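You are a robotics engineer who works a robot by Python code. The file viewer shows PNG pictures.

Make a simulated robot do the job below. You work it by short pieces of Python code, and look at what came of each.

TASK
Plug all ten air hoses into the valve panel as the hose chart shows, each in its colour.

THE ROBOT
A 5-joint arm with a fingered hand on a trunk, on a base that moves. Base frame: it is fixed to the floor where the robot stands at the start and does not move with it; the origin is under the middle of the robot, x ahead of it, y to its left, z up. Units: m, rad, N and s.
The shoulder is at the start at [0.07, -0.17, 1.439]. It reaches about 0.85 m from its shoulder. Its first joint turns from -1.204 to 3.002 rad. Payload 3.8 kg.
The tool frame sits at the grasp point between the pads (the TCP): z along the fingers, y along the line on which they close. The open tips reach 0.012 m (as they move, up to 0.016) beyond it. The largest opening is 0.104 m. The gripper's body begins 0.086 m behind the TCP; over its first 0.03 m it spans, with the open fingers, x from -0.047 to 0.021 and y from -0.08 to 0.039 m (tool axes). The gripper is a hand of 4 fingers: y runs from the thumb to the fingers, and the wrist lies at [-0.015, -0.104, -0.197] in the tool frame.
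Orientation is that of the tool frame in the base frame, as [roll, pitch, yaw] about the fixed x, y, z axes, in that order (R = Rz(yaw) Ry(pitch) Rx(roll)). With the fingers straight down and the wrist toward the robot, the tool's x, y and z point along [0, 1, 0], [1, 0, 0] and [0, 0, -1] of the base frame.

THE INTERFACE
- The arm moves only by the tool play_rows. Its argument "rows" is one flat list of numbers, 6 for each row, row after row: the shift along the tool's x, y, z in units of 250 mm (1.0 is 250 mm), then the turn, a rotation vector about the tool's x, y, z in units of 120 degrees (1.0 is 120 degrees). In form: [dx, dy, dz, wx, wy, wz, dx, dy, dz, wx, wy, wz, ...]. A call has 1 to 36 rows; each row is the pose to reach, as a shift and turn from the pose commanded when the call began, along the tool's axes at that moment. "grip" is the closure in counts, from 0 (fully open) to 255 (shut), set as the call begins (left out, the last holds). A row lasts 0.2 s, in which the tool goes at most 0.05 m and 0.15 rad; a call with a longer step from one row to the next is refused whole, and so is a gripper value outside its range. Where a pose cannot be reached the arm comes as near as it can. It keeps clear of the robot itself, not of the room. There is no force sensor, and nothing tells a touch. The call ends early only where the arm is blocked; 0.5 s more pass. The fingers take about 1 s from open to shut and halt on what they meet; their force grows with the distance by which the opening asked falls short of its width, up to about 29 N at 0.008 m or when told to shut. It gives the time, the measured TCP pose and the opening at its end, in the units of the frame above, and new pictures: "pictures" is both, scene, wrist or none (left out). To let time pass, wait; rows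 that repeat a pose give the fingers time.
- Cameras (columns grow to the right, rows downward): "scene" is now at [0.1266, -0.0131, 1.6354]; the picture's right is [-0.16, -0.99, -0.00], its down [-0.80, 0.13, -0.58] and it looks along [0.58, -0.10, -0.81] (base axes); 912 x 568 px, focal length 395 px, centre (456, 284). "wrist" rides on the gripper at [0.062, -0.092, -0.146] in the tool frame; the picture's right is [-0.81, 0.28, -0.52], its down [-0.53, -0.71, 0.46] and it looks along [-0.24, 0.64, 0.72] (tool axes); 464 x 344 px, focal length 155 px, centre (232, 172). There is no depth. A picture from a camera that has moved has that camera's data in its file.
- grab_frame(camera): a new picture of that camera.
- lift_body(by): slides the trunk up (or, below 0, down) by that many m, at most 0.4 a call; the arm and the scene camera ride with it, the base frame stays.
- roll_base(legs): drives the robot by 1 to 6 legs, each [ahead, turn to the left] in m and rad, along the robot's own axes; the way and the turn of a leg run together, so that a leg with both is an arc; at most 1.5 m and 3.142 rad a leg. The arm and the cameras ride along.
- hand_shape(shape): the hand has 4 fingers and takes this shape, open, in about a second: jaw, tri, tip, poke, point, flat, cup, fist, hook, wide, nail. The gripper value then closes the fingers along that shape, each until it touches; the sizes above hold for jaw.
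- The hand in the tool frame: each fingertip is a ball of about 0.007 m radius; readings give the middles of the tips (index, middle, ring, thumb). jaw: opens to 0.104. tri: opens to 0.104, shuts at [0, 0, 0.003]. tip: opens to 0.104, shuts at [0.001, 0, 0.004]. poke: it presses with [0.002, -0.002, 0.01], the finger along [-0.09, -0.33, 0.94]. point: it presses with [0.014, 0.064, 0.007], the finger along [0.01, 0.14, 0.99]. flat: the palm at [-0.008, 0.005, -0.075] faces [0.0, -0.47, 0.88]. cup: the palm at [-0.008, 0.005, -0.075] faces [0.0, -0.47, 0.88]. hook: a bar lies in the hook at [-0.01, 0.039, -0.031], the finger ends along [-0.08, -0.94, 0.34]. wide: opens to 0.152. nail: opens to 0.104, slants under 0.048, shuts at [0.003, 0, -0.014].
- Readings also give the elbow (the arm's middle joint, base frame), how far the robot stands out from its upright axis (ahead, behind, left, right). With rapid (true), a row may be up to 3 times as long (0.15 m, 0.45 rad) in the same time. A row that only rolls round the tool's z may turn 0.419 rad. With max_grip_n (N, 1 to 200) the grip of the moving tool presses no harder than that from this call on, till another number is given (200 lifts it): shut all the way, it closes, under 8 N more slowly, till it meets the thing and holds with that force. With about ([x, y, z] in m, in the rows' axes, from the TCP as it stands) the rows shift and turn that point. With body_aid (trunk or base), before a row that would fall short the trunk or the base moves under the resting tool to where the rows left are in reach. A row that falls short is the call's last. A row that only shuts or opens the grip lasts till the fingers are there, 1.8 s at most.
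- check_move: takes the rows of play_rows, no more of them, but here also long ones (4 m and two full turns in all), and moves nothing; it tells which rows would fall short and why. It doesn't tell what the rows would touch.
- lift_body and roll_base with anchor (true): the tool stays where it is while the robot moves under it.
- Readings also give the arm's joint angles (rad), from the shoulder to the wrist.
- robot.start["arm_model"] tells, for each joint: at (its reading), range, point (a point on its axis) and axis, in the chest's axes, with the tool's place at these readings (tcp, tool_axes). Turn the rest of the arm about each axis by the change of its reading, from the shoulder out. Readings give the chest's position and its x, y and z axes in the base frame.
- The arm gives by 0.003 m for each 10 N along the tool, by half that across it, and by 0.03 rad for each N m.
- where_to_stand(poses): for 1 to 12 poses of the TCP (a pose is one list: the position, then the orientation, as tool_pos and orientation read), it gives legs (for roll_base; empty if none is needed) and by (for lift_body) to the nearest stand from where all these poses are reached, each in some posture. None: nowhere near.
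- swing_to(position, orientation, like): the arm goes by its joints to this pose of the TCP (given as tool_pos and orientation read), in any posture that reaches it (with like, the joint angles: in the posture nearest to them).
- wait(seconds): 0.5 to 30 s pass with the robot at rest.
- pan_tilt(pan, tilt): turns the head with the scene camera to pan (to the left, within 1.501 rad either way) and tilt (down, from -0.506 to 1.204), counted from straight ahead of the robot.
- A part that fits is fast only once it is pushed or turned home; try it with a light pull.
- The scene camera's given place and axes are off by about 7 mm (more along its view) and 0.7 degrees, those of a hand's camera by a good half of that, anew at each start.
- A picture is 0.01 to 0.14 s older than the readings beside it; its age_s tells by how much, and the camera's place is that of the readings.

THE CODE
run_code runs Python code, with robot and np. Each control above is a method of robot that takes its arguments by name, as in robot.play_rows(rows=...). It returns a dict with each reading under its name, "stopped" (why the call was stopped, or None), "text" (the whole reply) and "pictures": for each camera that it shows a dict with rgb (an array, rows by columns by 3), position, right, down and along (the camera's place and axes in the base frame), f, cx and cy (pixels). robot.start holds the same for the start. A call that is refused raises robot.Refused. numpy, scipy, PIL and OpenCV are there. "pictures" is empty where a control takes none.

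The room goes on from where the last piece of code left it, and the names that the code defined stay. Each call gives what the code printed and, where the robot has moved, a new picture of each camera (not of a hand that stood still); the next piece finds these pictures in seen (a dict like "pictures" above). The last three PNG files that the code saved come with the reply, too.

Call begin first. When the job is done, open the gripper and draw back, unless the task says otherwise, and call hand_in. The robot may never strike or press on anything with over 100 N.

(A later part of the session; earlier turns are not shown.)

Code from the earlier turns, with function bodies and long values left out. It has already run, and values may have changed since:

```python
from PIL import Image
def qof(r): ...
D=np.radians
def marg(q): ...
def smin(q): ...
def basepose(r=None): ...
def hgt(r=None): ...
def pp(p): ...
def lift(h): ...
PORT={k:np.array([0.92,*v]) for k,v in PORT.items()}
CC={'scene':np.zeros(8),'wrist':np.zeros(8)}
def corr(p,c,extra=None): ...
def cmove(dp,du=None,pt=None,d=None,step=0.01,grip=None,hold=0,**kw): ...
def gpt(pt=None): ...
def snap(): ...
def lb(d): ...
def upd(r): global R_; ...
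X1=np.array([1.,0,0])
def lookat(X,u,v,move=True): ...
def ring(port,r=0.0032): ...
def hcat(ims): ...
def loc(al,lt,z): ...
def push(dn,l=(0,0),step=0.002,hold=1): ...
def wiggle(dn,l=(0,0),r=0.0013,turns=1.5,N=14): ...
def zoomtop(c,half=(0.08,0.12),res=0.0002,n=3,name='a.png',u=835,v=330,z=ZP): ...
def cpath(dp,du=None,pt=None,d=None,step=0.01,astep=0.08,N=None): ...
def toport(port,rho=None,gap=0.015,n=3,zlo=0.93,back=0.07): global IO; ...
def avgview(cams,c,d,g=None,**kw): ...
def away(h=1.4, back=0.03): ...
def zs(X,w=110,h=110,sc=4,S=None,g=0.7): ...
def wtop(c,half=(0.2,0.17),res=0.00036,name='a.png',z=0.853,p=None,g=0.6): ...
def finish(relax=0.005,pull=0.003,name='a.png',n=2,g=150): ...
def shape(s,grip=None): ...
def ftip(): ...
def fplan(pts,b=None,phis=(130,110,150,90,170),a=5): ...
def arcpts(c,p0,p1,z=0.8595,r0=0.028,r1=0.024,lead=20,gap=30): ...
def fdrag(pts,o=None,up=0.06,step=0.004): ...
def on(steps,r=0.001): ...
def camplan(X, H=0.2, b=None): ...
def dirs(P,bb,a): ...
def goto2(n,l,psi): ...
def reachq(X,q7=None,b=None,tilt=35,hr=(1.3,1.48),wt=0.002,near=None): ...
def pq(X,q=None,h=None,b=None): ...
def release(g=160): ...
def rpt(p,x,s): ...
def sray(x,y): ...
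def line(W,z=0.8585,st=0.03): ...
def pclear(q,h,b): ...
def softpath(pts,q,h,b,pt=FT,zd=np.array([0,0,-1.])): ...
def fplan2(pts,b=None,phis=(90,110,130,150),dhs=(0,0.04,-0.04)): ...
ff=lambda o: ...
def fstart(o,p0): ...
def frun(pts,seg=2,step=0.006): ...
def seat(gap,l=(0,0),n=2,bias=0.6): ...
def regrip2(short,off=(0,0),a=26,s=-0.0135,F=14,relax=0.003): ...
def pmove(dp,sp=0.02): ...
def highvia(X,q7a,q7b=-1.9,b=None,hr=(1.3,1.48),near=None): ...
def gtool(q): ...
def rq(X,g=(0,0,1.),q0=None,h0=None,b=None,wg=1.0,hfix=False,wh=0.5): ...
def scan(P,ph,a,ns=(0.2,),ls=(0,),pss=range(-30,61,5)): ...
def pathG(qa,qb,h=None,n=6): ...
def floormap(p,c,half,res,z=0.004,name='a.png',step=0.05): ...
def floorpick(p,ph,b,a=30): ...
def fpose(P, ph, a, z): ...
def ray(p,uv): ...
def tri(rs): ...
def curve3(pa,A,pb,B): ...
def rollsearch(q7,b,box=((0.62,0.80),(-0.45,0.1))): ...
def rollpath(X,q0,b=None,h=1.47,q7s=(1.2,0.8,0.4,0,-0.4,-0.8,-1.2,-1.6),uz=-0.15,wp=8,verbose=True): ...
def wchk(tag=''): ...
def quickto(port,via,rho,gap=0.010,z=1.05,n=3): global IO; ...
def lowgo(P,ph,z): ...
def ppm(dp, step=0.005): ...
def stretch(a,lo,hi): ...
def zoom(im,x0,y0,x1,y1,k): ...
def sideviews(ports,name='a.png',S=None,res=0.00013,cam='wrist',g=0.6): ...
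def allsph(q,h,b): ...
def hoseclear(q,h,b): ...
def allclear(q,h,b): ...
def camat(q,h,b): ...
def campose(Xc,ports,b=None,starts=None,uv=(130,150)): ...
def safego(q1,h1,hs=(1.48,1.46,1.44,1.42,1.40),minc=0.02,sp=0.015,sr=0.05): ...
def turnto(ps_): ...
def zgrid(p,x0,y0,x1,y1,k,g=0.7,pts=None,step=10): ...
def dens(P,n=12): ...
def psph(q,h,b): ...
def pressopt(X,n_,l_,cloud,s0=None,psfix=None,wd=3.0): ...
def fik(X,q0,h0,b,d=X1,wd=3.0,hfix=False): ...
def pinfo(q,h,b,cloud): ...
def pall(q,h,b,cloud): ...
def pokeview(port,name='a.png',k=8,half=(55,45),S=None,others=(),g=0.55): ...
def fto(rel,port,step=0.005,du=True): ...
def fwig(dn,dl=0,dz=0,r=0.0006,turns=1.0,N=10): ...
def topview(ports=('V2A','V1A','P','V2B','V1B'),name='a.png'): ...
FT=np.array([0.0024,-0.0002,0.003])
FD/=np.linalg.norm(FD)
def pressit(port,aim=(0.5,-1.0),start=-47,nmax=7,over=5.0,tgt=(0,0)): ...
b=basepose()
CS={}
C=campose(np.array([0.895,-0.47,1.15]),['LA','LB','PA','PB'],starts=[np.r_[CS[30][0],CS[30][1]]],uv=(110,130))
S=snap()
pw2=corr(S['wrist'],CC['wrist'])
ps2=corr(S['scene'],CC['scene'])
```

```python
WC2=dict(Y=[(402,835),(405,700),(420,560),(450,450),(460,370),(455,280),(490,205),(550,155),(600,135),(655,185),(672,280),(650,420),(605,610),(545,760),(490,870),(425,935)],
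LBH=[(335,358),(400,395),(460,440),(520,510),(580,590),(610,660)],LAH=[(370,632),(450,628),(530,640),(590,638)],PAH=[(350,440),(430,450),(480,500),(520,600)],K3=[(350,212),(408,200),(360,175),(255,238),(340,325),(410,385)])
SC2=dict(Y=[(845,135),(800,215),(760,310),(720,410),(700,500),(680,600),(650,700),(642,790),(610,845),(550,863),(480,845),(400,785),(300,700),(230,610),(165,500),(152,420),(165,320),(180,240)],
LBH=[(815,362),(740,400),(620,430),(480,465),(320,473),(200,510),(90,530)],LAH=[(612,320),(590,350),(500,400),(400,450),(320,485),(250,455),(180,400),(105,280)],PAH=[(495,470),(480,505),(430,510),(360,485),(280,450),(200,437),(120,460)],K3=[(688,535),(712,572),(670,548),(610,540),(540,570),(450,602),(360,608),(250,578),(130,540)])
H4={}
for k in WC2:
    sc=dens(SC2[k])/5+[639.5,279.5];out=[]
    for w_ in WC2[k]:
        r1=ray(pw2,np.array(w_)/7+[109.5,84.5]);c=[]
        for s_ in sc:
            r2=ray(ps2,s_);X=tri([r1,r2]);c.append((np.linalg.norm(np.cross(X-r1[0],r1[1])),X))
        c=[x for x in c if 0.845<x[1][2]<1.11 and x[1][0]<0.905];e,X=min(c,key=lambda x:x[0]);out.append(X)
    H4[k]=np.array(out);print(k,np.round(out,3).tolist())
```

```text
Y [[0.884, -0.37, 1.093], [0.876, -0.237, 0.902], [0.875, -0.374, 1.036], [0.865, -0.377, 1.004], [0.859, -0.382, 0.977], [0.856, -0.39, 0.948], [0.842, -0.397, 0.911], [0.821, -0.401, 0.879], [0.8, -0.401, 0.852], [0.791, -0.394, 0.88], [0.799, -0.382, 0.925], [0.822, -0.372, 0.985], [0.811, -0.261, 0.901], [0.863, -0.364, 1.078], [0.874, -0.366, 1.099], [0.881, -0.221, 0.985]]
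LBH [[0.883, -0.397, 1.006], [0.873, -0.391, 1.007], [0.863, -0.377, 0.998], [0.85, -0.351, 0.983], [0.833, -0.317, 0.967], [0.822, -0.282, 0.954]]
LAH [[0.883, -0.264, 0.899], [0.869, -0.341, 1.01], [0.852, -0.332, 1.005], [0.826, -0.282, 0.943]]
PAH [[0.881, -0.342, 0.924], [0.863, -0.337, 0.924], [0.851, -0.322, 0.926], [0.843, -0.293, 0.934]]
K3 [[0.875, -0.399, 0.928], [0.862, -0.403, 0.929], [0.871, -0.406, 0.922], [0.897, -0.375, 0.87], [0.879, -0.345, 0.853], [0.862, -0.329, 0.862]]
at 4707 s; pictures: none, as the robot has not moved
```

```python
YH=dens([(0.884,-0.37,1.093),(0.875,-0.374,1.036),(0.865,-0.377,1.004),(0.859,-0.382,0.977),(0.856,-0.39,0.948),(0.842,-0.397,0.911),(0.821,-0.401,0.879),(0.80,-0.401,0.852),(0.77,-0.37,0.852),(0.79,-0.28,0.875),(0.81,-0.26,0.90),(0.85,-0.23,0.96),(0.88,-0.22,0.985)],3)
HC2=np.vstack([dens(H4['LBH'],3),dens(H4['LAH'][1:],3),dens(H4['PAH'],3)])
HC3=np.vstack([HC2,YH]);b=basepose();PO={}
s0=[[-0.6,2.2,1.6,0.0,q7,h_,p_] for q7 in (-0.5,0.3) for h_,p_ in ((1.15,0.35),(1.25,0.2))]
for port,cl in (('SIL',np.vstack([HC2,YH[4:]])),('PB',HC2),('PA',HC2)):
    print(port);PO[port]=pressopt(PORT[port]+[-0.041,0,0],b[0],b[1],cl,s0,wd=2.0)[0]
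```

```text
SIL
n 0.12 l -0.18 cost 0.00 [-0.69  2.37  1.47  0.39 -0.1 ] h 1.239 psi 20 dir [ 1. -0.  0.] hose 0.064 box 0.015 m 0.20 s 0.070 cam [ 0.77 -0.48  1.19]
n 0.12 l -0.18 cost 0.00 [-0.69  2.37  1.47  0.39 -0.1 ] h 1.239 psi 20 dir [ 1. -0.  0.] hose 0.064 box 0.015 m 0.20 s 0.070 cam [ 0.77 -0.48  1.19]
n 0.12 l -0.18 cost 0.00 [-0.69  2.37  1.47  0.39 -0.1 ] h 1.239 psi 20 dir [ 1. -0.  0.] hose 0.064 box 0.015 m 0.20 s 0.070 cam [ 0.77 -0.48  1.19]
PB
n 0.12 l -0.18 cost 0.00 [-0.95  2.33  1.45  0.16 -0.24] h 1.191 psi 22 dir [ 1. -0.  0.] hose 0.031 box 0.015 m 0.20 s 0.098 cam [ 0.77 -0.49  1.04]
n 0.12 l -0.18 cost 0.00 [-0.8   2.23  1.45  0.3  -0.24] h 1.142 psi 23 dir [ 1. -0.  0.] hose 0.028 box 0.015 m 0.34 s 0.089 cam [ 0.77 -0.5   1.03]
n 0.12 l -0.18 cost 0.00 [-0.95  2.29  1.45  0.16 -0.25] h 1.195 psi 23 dir [ 1. -0.  0.] hose 0.031 box 0.015 m 0.21 s 0.098 cam [ 0.77 -0.49  1.04]
PA
n 0.12 l -0.18 cost 0.25 [-0.82  2.26  1.44  0.38 -0.22] h 1.150 psi 25 dir [ 0.99  0.1  -0.07] hose 0.001 box 0.015 m 0.30 s 0.086 cam [ 0.79 -0.46  1.03]
n 0.12 l -0.18 cost 0.25 [-0.82  2.27  1.44  0.38 -0.22] h 1.150 psi 25 dir [ 0.99  0.1  -0.07] hose 0.001 box 0.015 m 0.29 s 0.086 cam [ 0.79 -0.46  1.03]
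n 0.12 l -0.18 cost 0.25 [-0.86  2.18  1.44  0.33 -0.28] h 1.185 psi 28 dir [ 0.99  0.1  -0.07] hose 0.001 box 0.015 m 0.29 s 0.092 cam [ 0.79 -0.46  1.03]
at 4707 s; pictures: none, as the robot has not moved
```

```python
lift(1.40);assert safego([-0.7,2.1,1.7,0.3,-0.2],1.40,hs=(1.40,1.44),sp=0.02,sr=0.07);turnto(23);b=basepose()
qA,hA=fik(PORT['SIL']+[-0.038,0,0],PO['SIL'][0],1.27,b,hfix=True);pinfo(qA,hA,b,HC3);q=qA
for back,up in ((0.055,0.002),(0.085,0.008)):
    q,h=fik(PORT['SIL']+[-back,0,up],q,hA,b,hfix=True);pinfo(q,h,b,HC3)
qS,hS=q,h;assert marg(qA)>0.1 and abs(qS[0]-qA[0])<0.25 and smin(qS)>0.06
assert safego(qS,hS+0.06,hs=(1.40,1.44),sp=0.02,sr=0.07);lift(hS)
fto([-56,0,0],'SIL');pokeview('SIL',half=(45,40),k=9);
```

```text
via h 1.4 c 0.058
t=4713 base n 0.119 l -0.179 psi 29.1 h 1.398 q [-0.7    2.105  1.698  0.307 -0.195] tcp [ 0.809  -0.2645  1.158 ] w 0.0 out [0.573, 0.272, 0.309, 0.538]
turn clear 0.094
t=4714 base n 0.119 l -0.180 psi 23.0 h 1.400 q [-0.698  2.103  1.7    0.305 -0.195] tcp [ 0.795  -0.3372  1.1577] w 0.0 out [0.572, 0.272, 0.309, 0.538]
[-0.71  2.25  1.47  0.36 -0.15] h 1.270 tip [ 0.878 -0.37   1.097] dir [ 1. -0. -0.] hose -0.001 (sph 0) box 0.012 m 0.32 s 0.080
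[-0.63  2.15  1.53  0.36 -0.18] h 1.270 tip [ 0.861 -0.37   1.099] dir [ 1.  0. -0.] hose 0.015 (sph 0) box 0.029 m 0.42 s 0.081
[-0.47  1.89  1.6   0.45 -0.22] h 1.270 tip [ 0.831 -0.37   1.105] dir [ 1.  0. -0.] hose 0.046 (sph 0) box 0.059 m 0.68 s 0.078
via h 1.4 c 0.070
t=4717 base n 0.119 l -0.179 psi 23.0 h 1.330 q [-0.471  1.888  1.599  0.443 -0.22 ] tcp [ 0.8283 -0.3699  1.1663] w 0.0 out [0.591, 0.272, 0.309, 0.577]
FT rel [-56.8  -0.3  -0.2] q [-0.628  2.133  1.541  0.356 -0.188] h 1.270 box 0.030
finger rel. port [-56.7   1.7  -0.7] tip [0.0012, 0.0013, 0.0036]
at 4720 s; pictures: scene, wrist, a.png
```

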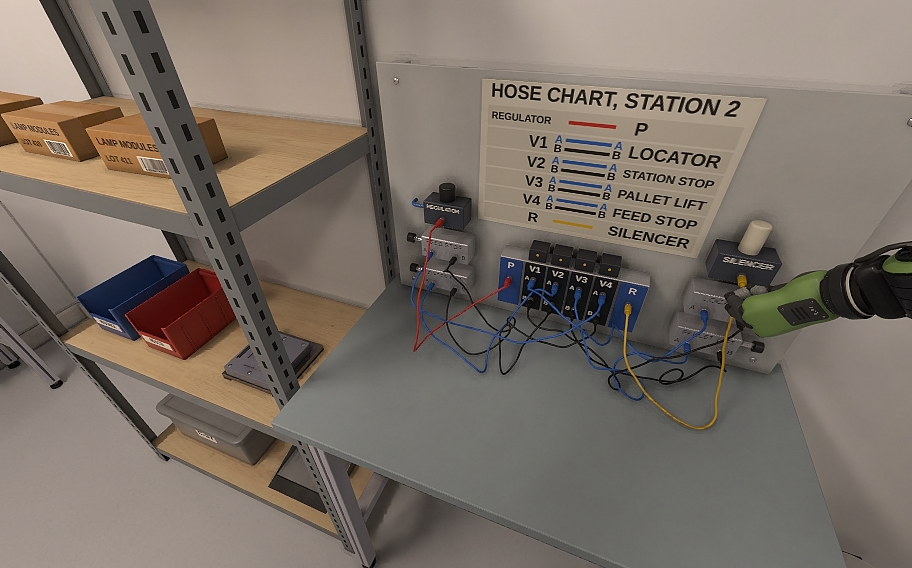

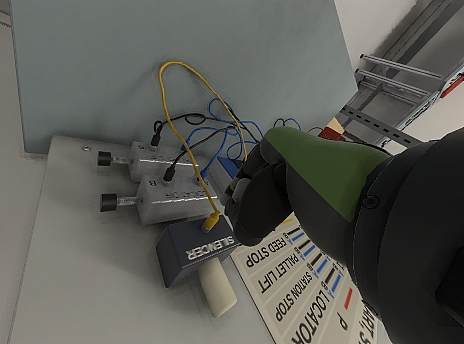

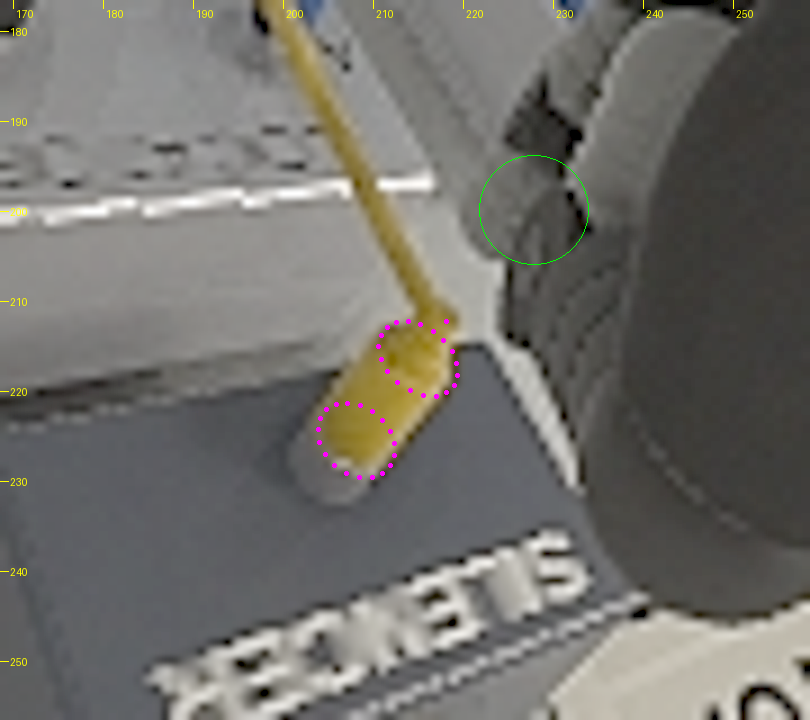

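```python
def pressit(port,aim=(0.0,-0.5),start=-47,nmax=7,over=6.0,tgt=(0,0)):
    if start: fto([start,aim[0],aim[1]],port,step=0.003)
    ims=[pokeview(port,None,half=(18,26),k=8)];n0=gpt(FT)[0];cmd=0
    for i in range(nmax):
        f=(ftip()-PORT[port])*1e3;flex=np.linalg.norm(np.array(R_['fingertips'][0])-FT)>0.0045
        dl,dz=(np.clip(0.7*(np.array(tgt)-f[1:]),-3,3) if flex else np.clip(0.35*(np.array(aim)-(gpt(FT)-PORT[port])[1:]*1e3),-1,1))
        fwig(2.0,dl,dz,r=0.0003);cmd+=2.0;ims.append(pokeview(port,None,half=(18,26),k=8));give=cmd-(gpt(FT)[0]-n0)*1e3
        if give>=over or (gpt(FT)-PORT[port])[0]>-0.036: break
    print('give %.1f'%give);hcat(ims[-4:]).save('a.png');return give
pressit('SIL',start=-46)
cmove([-0.011,0,0],None,FT,FD,step=0.003,hold=1);cmove([-0.012,0,0.002],None,FT,FD,step=0.004,hold=1);pokeview('SIL','b.png',half=(35,30),k=9);
```

```text
FT rel [-45.7  -1.1  -1.7] q [-0.672  2.192  1.51   0.346 -0.176] h 1.270 box 0.021
finger rel. port [-45.6   0.9  -2.3] tip [0.0012, 0.0013, 0.0036]
press 2.0 moved [0.8 1.2 1.5] tip [0.0012, 0.0013, 0.0036] None
finger rel. port [-44.8   2.   -0.9] tip [0.0012, 0.0013, 0.0036]
press 2.0 moved [ 1.9 -0.4 -2. ] tip [0.0012, 0.0013, 0.0036] None
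finger rel. port [-42.9   1.6  -2.9] tip [0.0012, 0.0013, 0.0036]
press 2.0 moved [3.7 0.1 2.3] tip [0.0023, 0.0002, 0.0028] None
finger rel. port [-39.7   0.   -0. ] tip [0.0023, 0.0002, 0.0028]
press 2.0 moved [ 0.5  0.2 -2.2] tip [0.0025, 0.0014, 0.0027] None
finger rel. port [-39.8   0.7  -3.2] tip [0.0025, 0.0014, 0.0027]
press 2.0 moved [0.4 1.6 0.6] tip [0.0018, 0.0006, 0.0025] None
finger rel. port [-39.2   2.4  -1.6] tip [0.0018, 0.0006, 0.0025]
press 2.0 moved [ 0.8 -0.6  1.1] tip [0.0036, -0.0023, 0.001] None
finger rel. port [-38.8  -1.5   1.3] tip [0.0036, -0.0023, 0.001]
press 2.0 moved [-0.4  1.5 -2. ] tip [0.004, -0.0062, -0.0004] None
finger rel. port [-39.1  -2.5   2.7] tip [0.004, -0.0062, -0.0004]
give 6.4
finger rel. port [-56.8   0.2   2.2] tip [0.0024, 0.0013, 0.0022]
at 4742 s; pictures: scene, wrist, a.png, b.png
```

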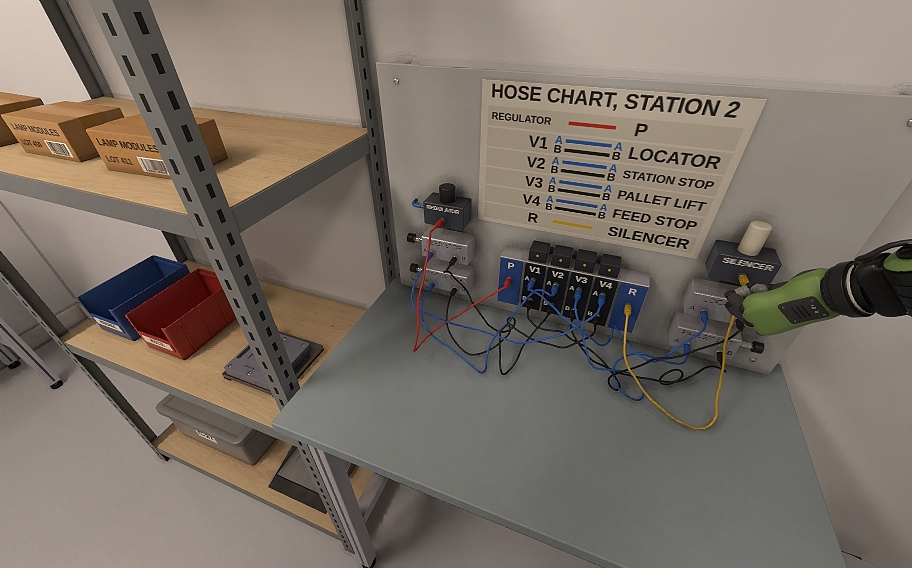

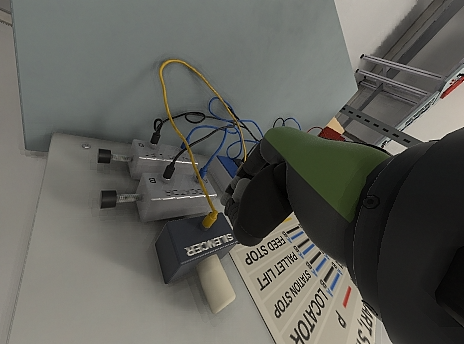

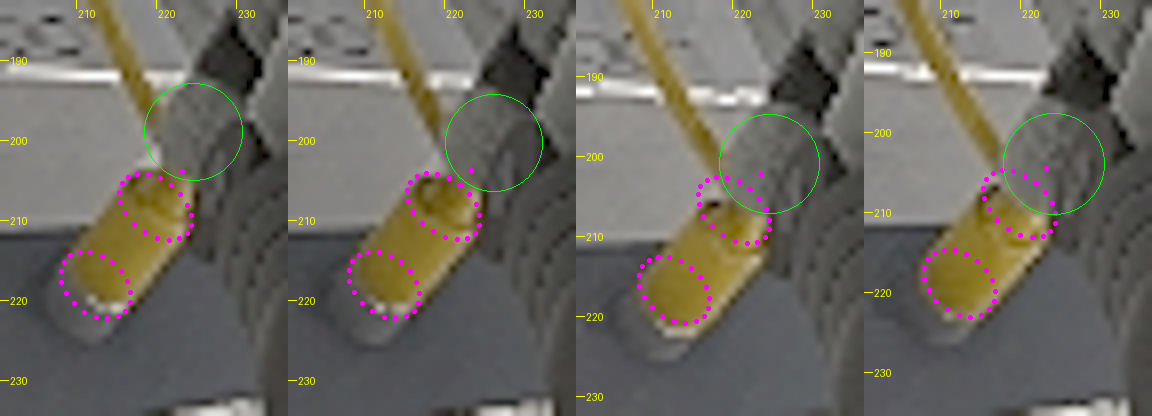

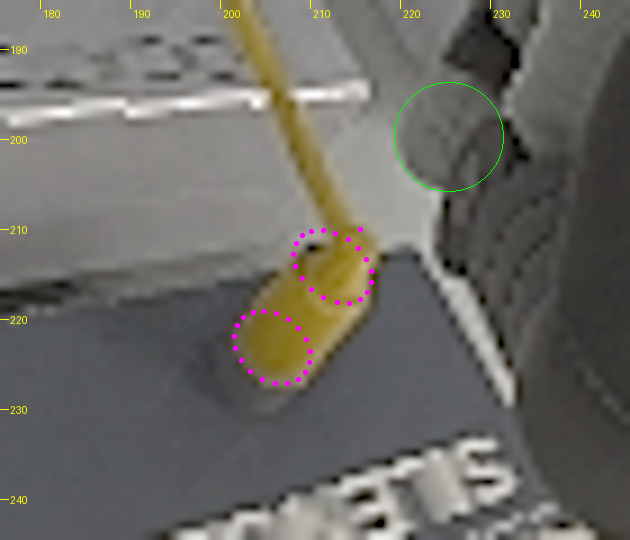

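```python
def steer(port,tgt=(0.3,-0.5),n=3,dn=0.3):
    ims=[]
    for i in range(n):
        f=(ftip()-PORT[port])*1e3;e=np.array(tgt)-f[1:]
        dl,dz=np.clip(0.8*e,-2.5,2.5);fwig(dn,dl,dz,r=0.0002,N=6);ims.append(pokeview(port,None,half=(18,26),k=8))
    return ims
pressit('SIL',aim=(-2.0,1.5),start=-44,over=3.5,tgt=(-1,1))
ims=steer('SIL',n=3);hcat(ims).save('b.png')
```

```text
FT rel [-43.7  -1.8   0.2] q [-0.679  2.203  1.491  0.363 -0.169] h 1.271 box 0.018
finger rel. port [-45.   -1.   -0.6] tip [0.0024, 0.0013, 0.0022]
press 2.0 moved [3.4 0.7 1.5] tip [0.0024, 0.0013, 0.0022] None
finger rel. port [-41.6  -0.3   0.9] tip [0.0024, 0.0013, 0.0022]
press 2.0 moved [ 0.9 -1.6  0. ] tip [0.0022, 0.0017, 0.0035] None
finger rel. port [-39.6  -1.3   0.2] tip [0.0022, 0.0017, 0.0035]
press 2.0 moved [ 1.5  1.4 -1.5] tip [0.0025, -0.0048, 0.0012] None
finger rel. port [-37.7  -4.    4.3] tip [0.0025, -0.0048, 0.0012]
press 2.0 moved [ 0.8 -0.4  0.1] tip [0.0017, -0.0002, 0.003] None
finger rel. port [-37.   -1.    0.7] tip [0.0017, -0.0002, 0.003]
press 2.0 moved [ 3.6 -0.4  0.5] tip [0.0017, -0.0002, 0.003] None
finger rel. port [-33.4  -1.4   1.2] tip [0.0017, -0.0002, 0.003]
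give -0.2
press 0.3 moved [-1.5  1.2 -1.5] tip [0.0018, -0.0005, 0.0022] None
finger rel. port [-35.5  -0.5   0.2] tip [0.0018, -0.0005, 0.0022]
press 0.3 moved [ 0.   0.4 -0.2] tip [0.0026, 0.0011, 0.0038] None
finger rel. port [-34.7   0.3  -2.2] tip [0.0026, 0.0011, 0.0038]
press 0.3 moved [ 2.2  2.9 -0.7] tip [0.003, -0.0026, 0.0018] None
finger rel. port [-33.    0.7   0.5] tip [0.003, -0.0026, 0.0018]
at 4761 s; pictures: scene, wrist, a.png, b.png
```

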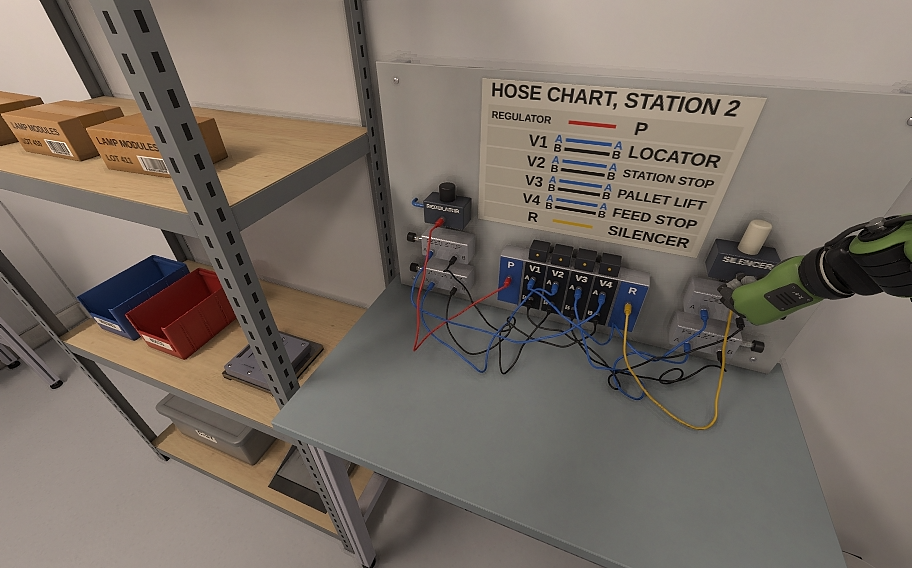

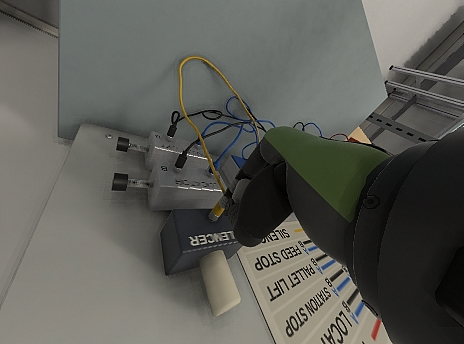

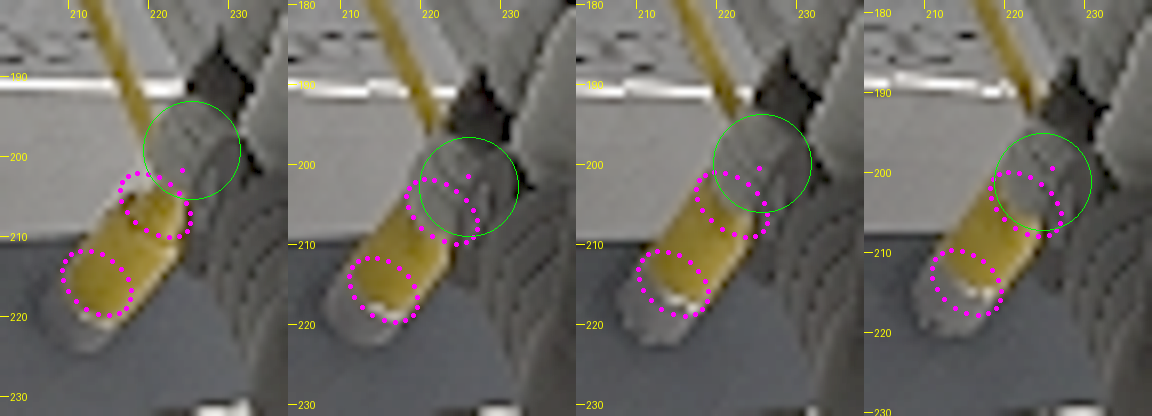

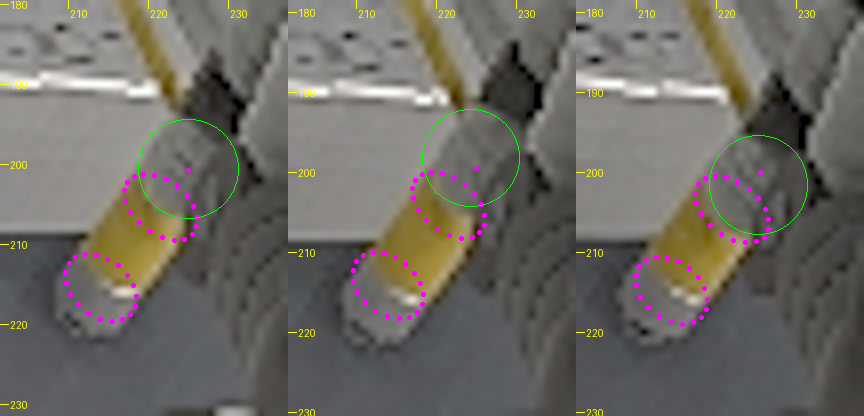

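```python
cmove([-0.008,-0.003,0.002],None,FT,FD,step=0.002,hold=1);cmove([-0.014,0,0.0],None,FT,FD,step=0.004,hold=1);a=pokeview('SIL',None,half=(30,30),k=9)
fto([-80,0,5],'SIL')
cams=[corr(pp(lookat(PORT['SIL'],835+du,300+dv)['pictures']['scene']),CC['scene']) for du,dv in [(0,0),(7.3,-11.4),(-5.6,9.7)]]
a2,e2=avgview(cams,PORT['SIL']-[0.0175,0,0],X1,res=0.0001,srange=(-0.025,0.026),half=0.016,extra=ring('SIL'))
hcat([a,pokeview('SIL',None,half=(25,30),k=9),a2]).save('a.png')
```

```text
finger rel. port [-54.7  -2.3   3.3] tip [0.0028, -0.0023, 0.0018]
FT rel [-80.7  -2.    2.8] q [-0.499  1.93   1.588  0.424 -0.218] h 1.269 box 0.054
finger rel. port [-80.5  -1.3   1.9] tip [0.0028, 0.0006, 0.0034]
at 4770 s; pictures: scene, wrist, a.png
```

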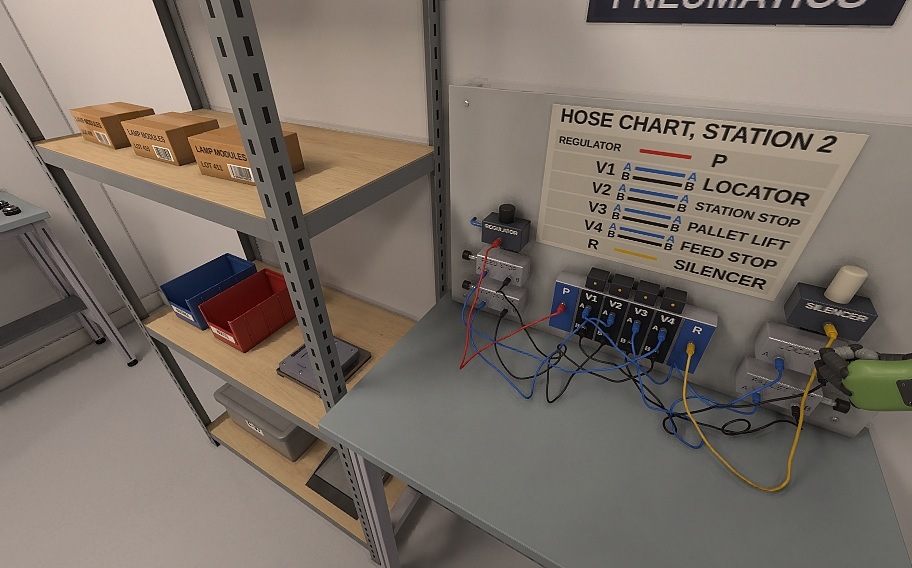

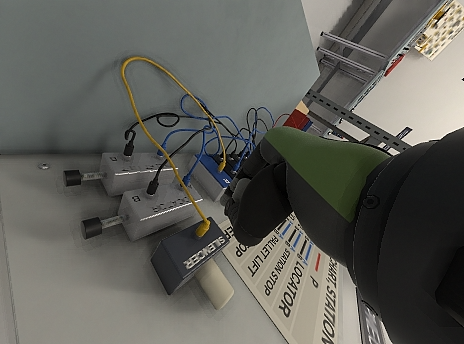

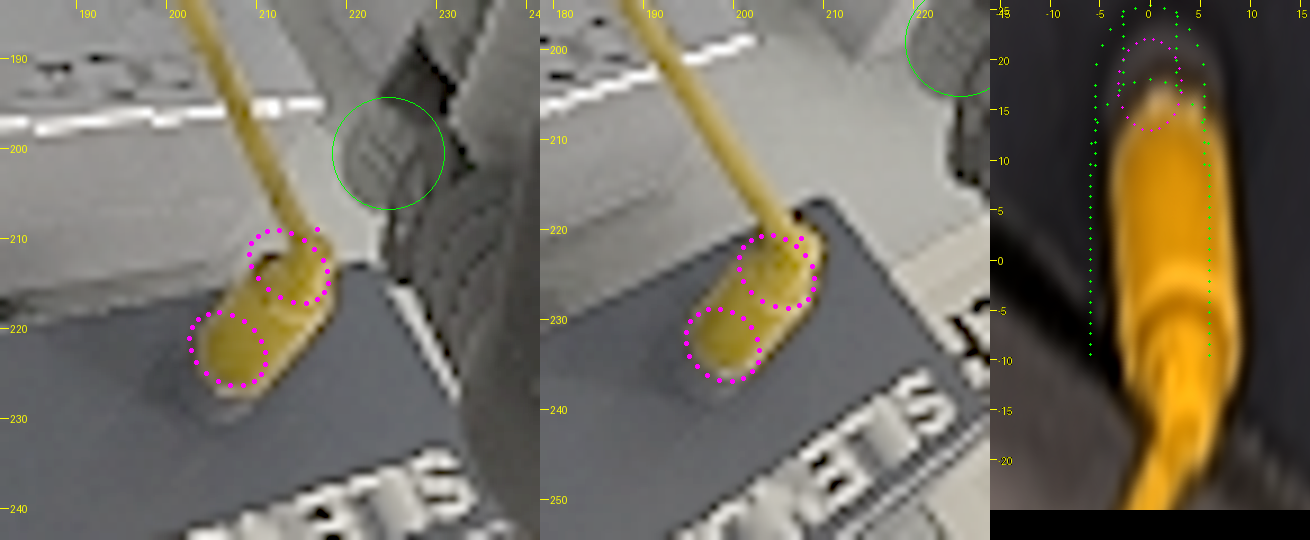

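```python
b=basepose()
qA,hA=fik(PORT['PB']+[-0.038,0,0],np.array([-0.9,2.28,1.45,0.2,-0.24]),1.18,b,hfix=True);pinfo(qA,hA,b,HC2);q=qA
for rel in ((-55,0,4),(-62,-15,8),(-66,-30,10),(-70,-45,12)):
    q,h=fik(PORT['PB']+np.array(rel)*1e-3,q,hA,b,hfix=True);pinfo(q,h,b,HC3)
qS,hS=q,h
print([round(pall(qS,x,b,HC3),3) for x in np.linspace(1.42,hS,10)])
```

```text
[-0.91  2.28  1.44  0.2  -0.25] h 1.180 tip [ 0.878 -0.399  0.927] dir [ 1. -0.  0.] hose 0.030 (sph 12) box 0.012 m 0.24 s 0.096
[-0.84  2.2   1.51  0.2  -0.28] h 1.180 tip [ 0.861 -0.399  0.931] dir [ 1. -0. -0.] hose 0.000 (sph 1) box 0.029 m 0.31 s 0.097
[-0.79  2.1   1.5   0.27 -0.33] h 1.180 tip [ 0.854 -0.414  0.935] dir [ 1. -0.  0.] hose 0.012 (sph 0) box 0.039 m 0.36 s 0.095
[-0.75  2.03  1.47  0.34 -0.37] h 1.180 tip [ 0.85  -0.429  0.937] dir [ 1. -0.  0.] hose 0.027 (sph 0) box 0.049 m 0.40 s 0.093
[-0.72  1.96  1.43  0.41 -0.39] h 1.180 tip [ 0.846 -0.444  0.939] dir [ 1. -0.  0.] hose 0.042 (sph 9) box 0.061 m 0.43 s 0.091
[0.097, 0.087, np.float64(0.08), np.float64(0.074), np.float64(0.071), np.float64(0.062), np.float64(0.051), np.float64(0.051), np.float64(0.048), np.float64(0.042)]
at 4770 s; pictures: none, as the robot has not moved
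```

```python
assert safego(qS,1.36,hs=(1.40,1.44,1.36),sp=0.02,sr=0.07);lift(1.24);lift(hS)
fto([-66,-28,10],'PB');a=pokeview('PB',None,half=(40,35),k=7)
fto([-60,-10,8],'PB');fto([-54,0,6],'PB',step=0.004);b_=pokeview('PB',None,half=(32,27),k=9);hcat([a,b_]).save('a.png')
```

```text
via h 1.4 c 0.049
t=4775 base n 0.119 l -0.180 psi 23.0 h 1.361 q [-0.714  1.962  1.426  0.421 -0.386] tcp [ 0.8449 -0.4431  1.1262] w 0.0 out [0.577, 0.272, 0.309, 0.629]
FT rel [-64.8 -26.9   6.1] q [-0.764  2.047  1.485  0.305 -0.361] h 1.181 box 0.046
finger rel. port [-64.7 -26.7   5.2] tip [0.0028, 0.0006, 0.0034]
FT rel [-61.4 -11.4   9.7] q [-0.791  2.121  1.508  0.26  -0.312] h 1.181 box 0.037
FT rel [-52.4   0.3   5.9] q [-0.838  2.203  1.511  0.202 -0.286] h 1.181 box 0.028
finger rel. port [-52.1   0.4   6.2] tip [0.0021, -0.0005, 0.0032]
at 4782 s; pictures: scene, wrist, a.png
```

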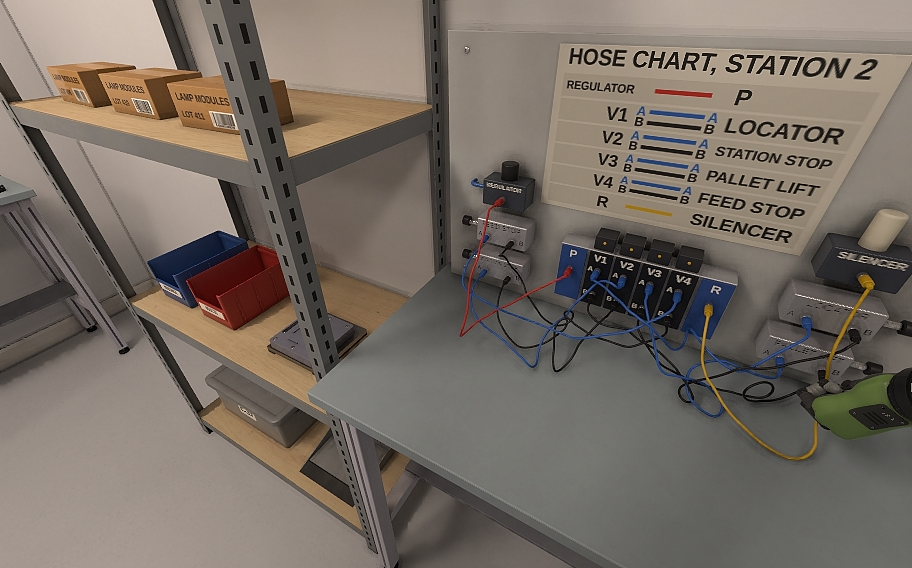

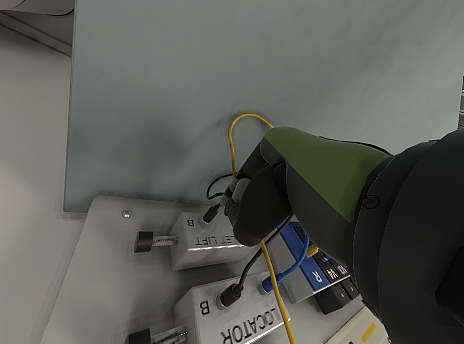

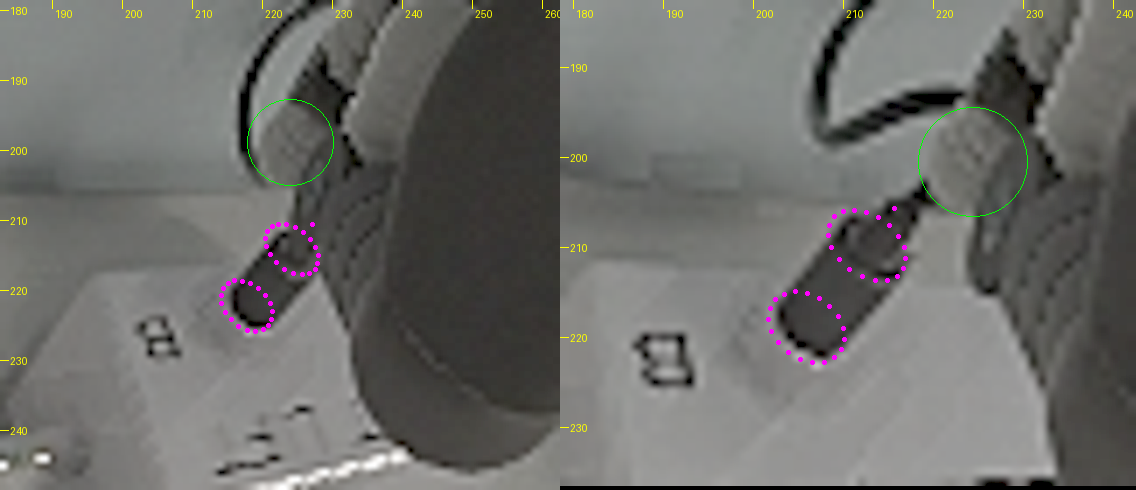

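```python
fto([-49,0,1.5],'PB',step=0.002);pressit('PB',aim=(0.3,0.5),start=None,over=4.5,nmax=6,tgt=(0,0.5))
```

```text
FT rel [-49.2   0.7   0.9] q [-0.867  2.232  1.496  0.19  -0.265] h 1.180 box 0.025
finger rel. port [-49.4   2.   -2.3] tip [0.0025, 0.003, 0.0042]
press 2.0 moved [-0.   0.7  0.5] tip [0.0018, -0.0002, 0.0029] None
finger rel. port [-49.3   1.9   1.7] tip [0.0018, -0.0002, 0.0029]
press 2.0 moved [ 2.7 -1.3 -0.4] tip [0.0018, -0.0002, 0.0029] None
finger rel. port [-46.6   0.7   1.3] tip [0.0018, -0.0002, 0.0029]
press 2.0 moved [ 1.4 -0.5  0.1] tip [0.0037, -0.0017, 0.002] None
finger rel. port [-45.6  -2.3   2.3] tip [0.0037, -0.0017, 0.002]
press 2.0 moved [2.9 0.6 0.7] tip [0.0034, -0.0015, 0.0017] None
finger rel. port [-43.   -1.3   3.1] tip [0.0034, -0.0015, 0.0017]
press 2.0 moved [ 0.5 -1.  -2. ] tip [0.0021, 0.0003, 0.0027] None
finger rel. port [-42.1  -0.4  -0.3] tip [0.0021, 0.0003, 0.0027]
press 2.0 moved [1.8 0.9 2. ] tip [0.0016, 0.0034, 0.0038] None
finger rel. port [-40.5   2.2  -1.2] tip [0.0016, 0.0034, 0.0038]
give 2.7
at 4798 s; pictures: scene, wrist, a.png
```

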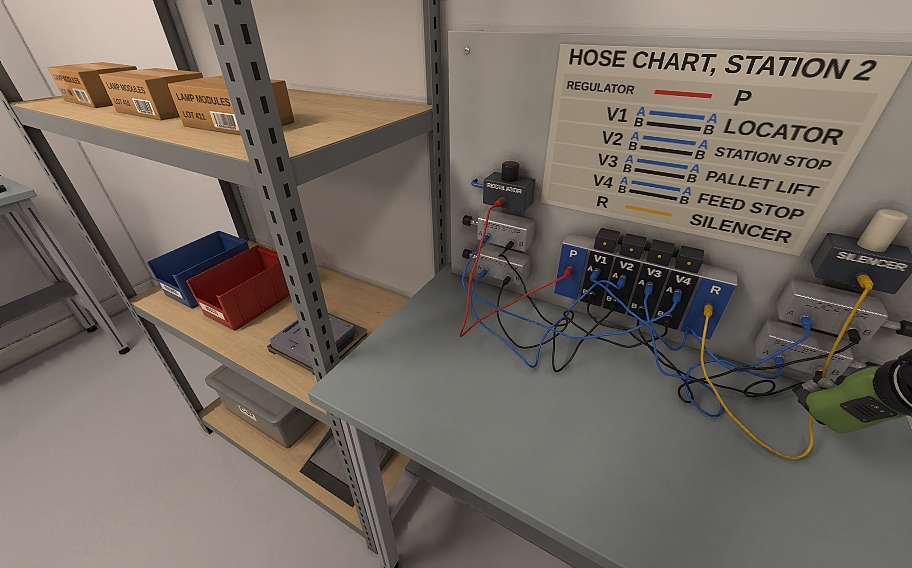

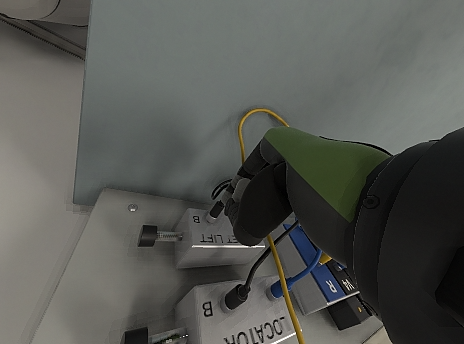

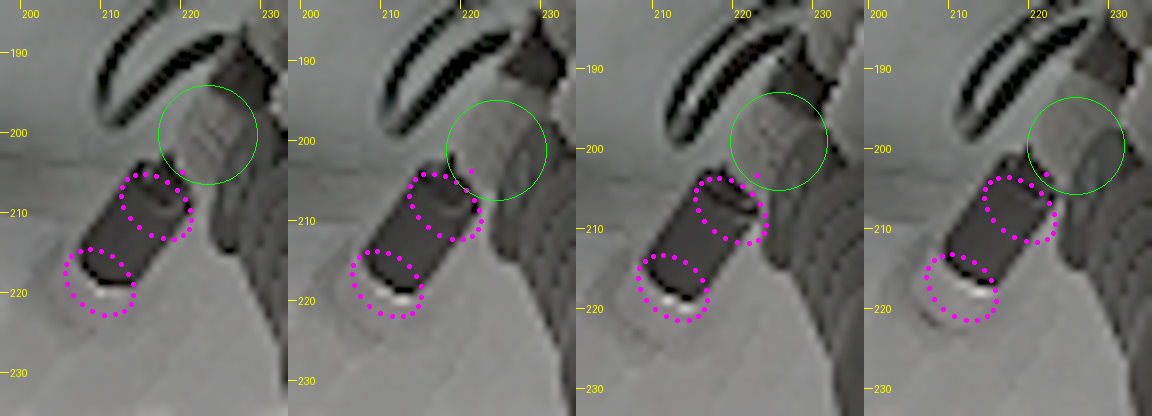

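```python
ims=[]
for dn,dl,dz in ((1.5,0,-1.8),(2.0,0,0),(1.5,-0.5,0.5)):
    fwig(dn,dl,dz,r=0.0003);ims.append(pokeview('PB',None,half=(22,28),k=9))
hcat(ims).save('a.png')
```

```text
press 1.5 moved [-0.2  2.6 -3.4] tip [0.0017, -0.0013, 0.0035] None
finger rel. port [-39.1   3.   -0.5] tip [0.0017, -0.0013, 0.0035]
press 2.0 moved [ 0.1  0.  -0.3] tip [0.0036, -0.0079, -0.0013] None
finger rel. port [-41.1  -1.5   6. ] tip [0.0036, -0.0079, -0.0013]
press 1.5 moved [ 0.2 -0.2  0.1] tip [0.003, -0.0063, -0.0019] None
finger rel. port [-41.9  -0.5   5.2] tip [0.003, -0.0063, -0.0019]
at 4806 s; pictures: scene, wrist, a.png
```

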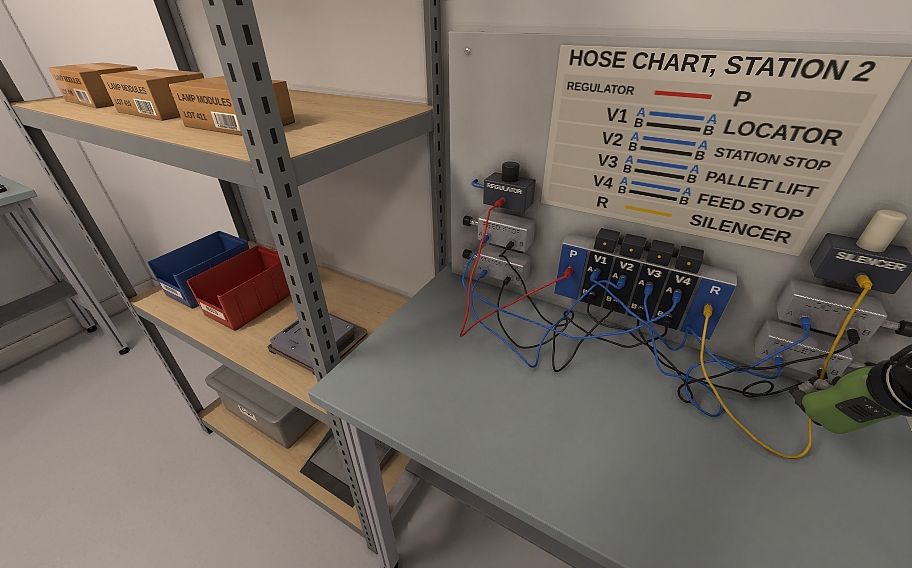

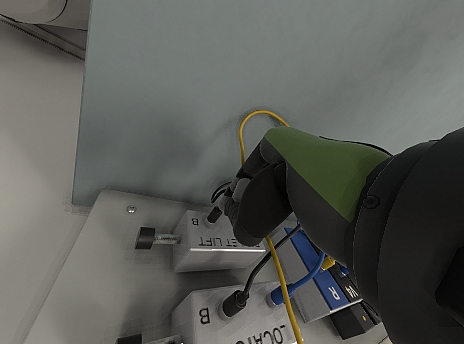

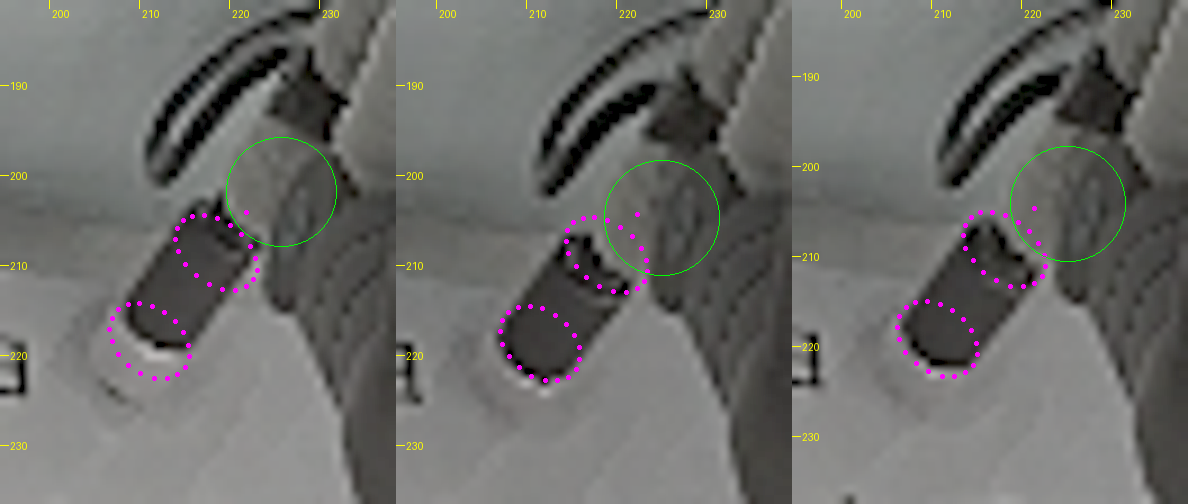

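```python
cmove([-0.011,0,0.001],None,FT,FD,step=0.002,hold=1);fto([-54,0,8],'PB',step=0.003);a=pokeview('PB',None,half=(32,27),k=9)
fto([-62,-3,10],'PB');b_=pokeview('PB',None,half=(55,45),k=6,others=('PA',));hcat([a,b_]).save('a.png')
b=basepose();q=qof(R_);h=hgt()
for rel in ((-62,20,10),(-60,40,8),(-55,56,4),(-39,56,0)):
    q,h=fik(PORT['PB']+np.array(rel)*1e-3,q,h,b,hfix=True);pinfo(q,h,b,HC2)
```

```text
FT rel [-54.5   1.3   7.9] q [-0.829  2.192  1.511  0.211 -0.281] h 1.180 box 0.029
finger rel. port [-54.2   2.7   6.2] tip [0.0019, 0.0017, 0.004]
FT rel [-63.5  -3.2  10.1] q [-0.789  2.136  1.531  0.232 -0.298] h 1.180 box 0.037
finger rel. port [-63.   -3.3  11.1] tip [0.002, -0.0013, 0.0031]
[-0.81  2.21  1.57  0.17 -0.25] h 1.180 tip [ 0.854 -0.379  0.937] dir [ 1.  0. -0.] hose 0.025 (sph 12) box 0.041 m 0.34 s 0.098
[-0.85  2.3   1.6   0.11 -0.2 ] h 1.180 tip [ 0.856 -0.359  0.935] dir [ 1.  0. -0.] hose 0.015 (sph 12) box 0.037 m 0.27 s 0.100
[-0.89  2.38  1.59  0.07 -0.14] h 1.180 tip [ 0.861 -0.343  0.931] dir [ 1.  0. -0.] hose -0.000 (sph 0) box 0.029 m 0.18 s 0.101
[-0.94  2.43  1.53  0.08 -0.18] h 1.180 tip [ 0.877 -0.343  0.927] dir [1.   0.05 0.02] hose -0.005 (sph 0) box 0.013 m 0.13 s 0.099
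at 4810 s; pictures: scene, wrist, a.png
```

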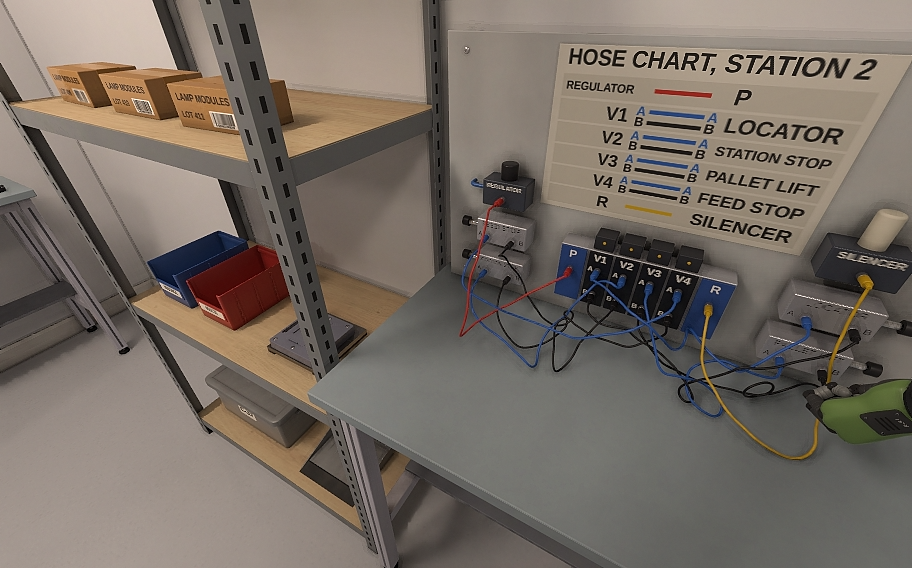

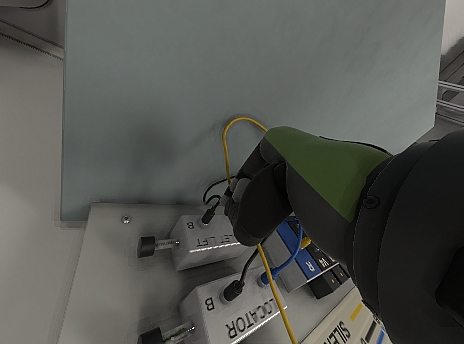

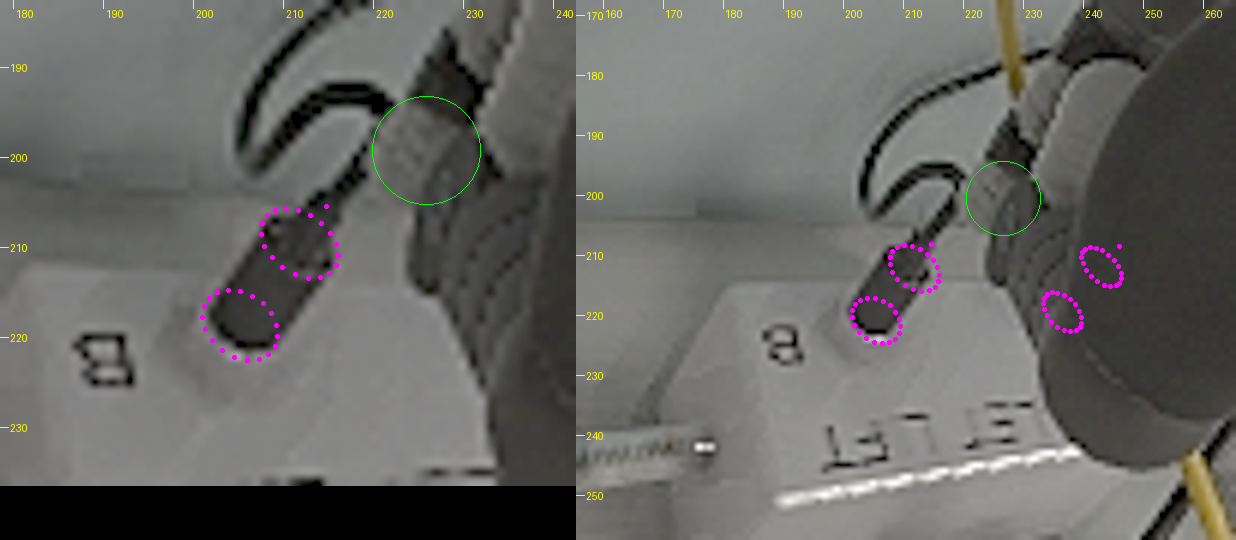

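```python
fto([-53,10,13],'PB');fto([-52,33,12],'PB');a=pokeview('PA',None,half=(50,45),k=6)
fto([-54,-1,7],'PA');b_=pokeview('PA',None,half=(32,27),k=10);hcat([a,b_]).save('a.png')
```

```text
FT rel [-50.9  10.1  12.8] q [-0.831  2.227  1.518  0.199 -0.248] h 1.180 box 0.029
FT rel [-52.9  32.2  12.9] q [-0.846  2.293  1.553  0.154 -0.204] h 1.180 box 0.035
finger rel. port [-52.3 -23.9  13.9] tip [0.002, -0.0013, 0.0031]
FT rel [-53.8   0.1   6.4] q [-0.883  2.381  1.59   0.075 -0.134] h 1.180 box 0.028
finger rel. port [-53.3   0.1   7.4] tip [0.002, -0.0013, 0.0031]
at 4815 s; pictures: scene, wrist, a.png
```

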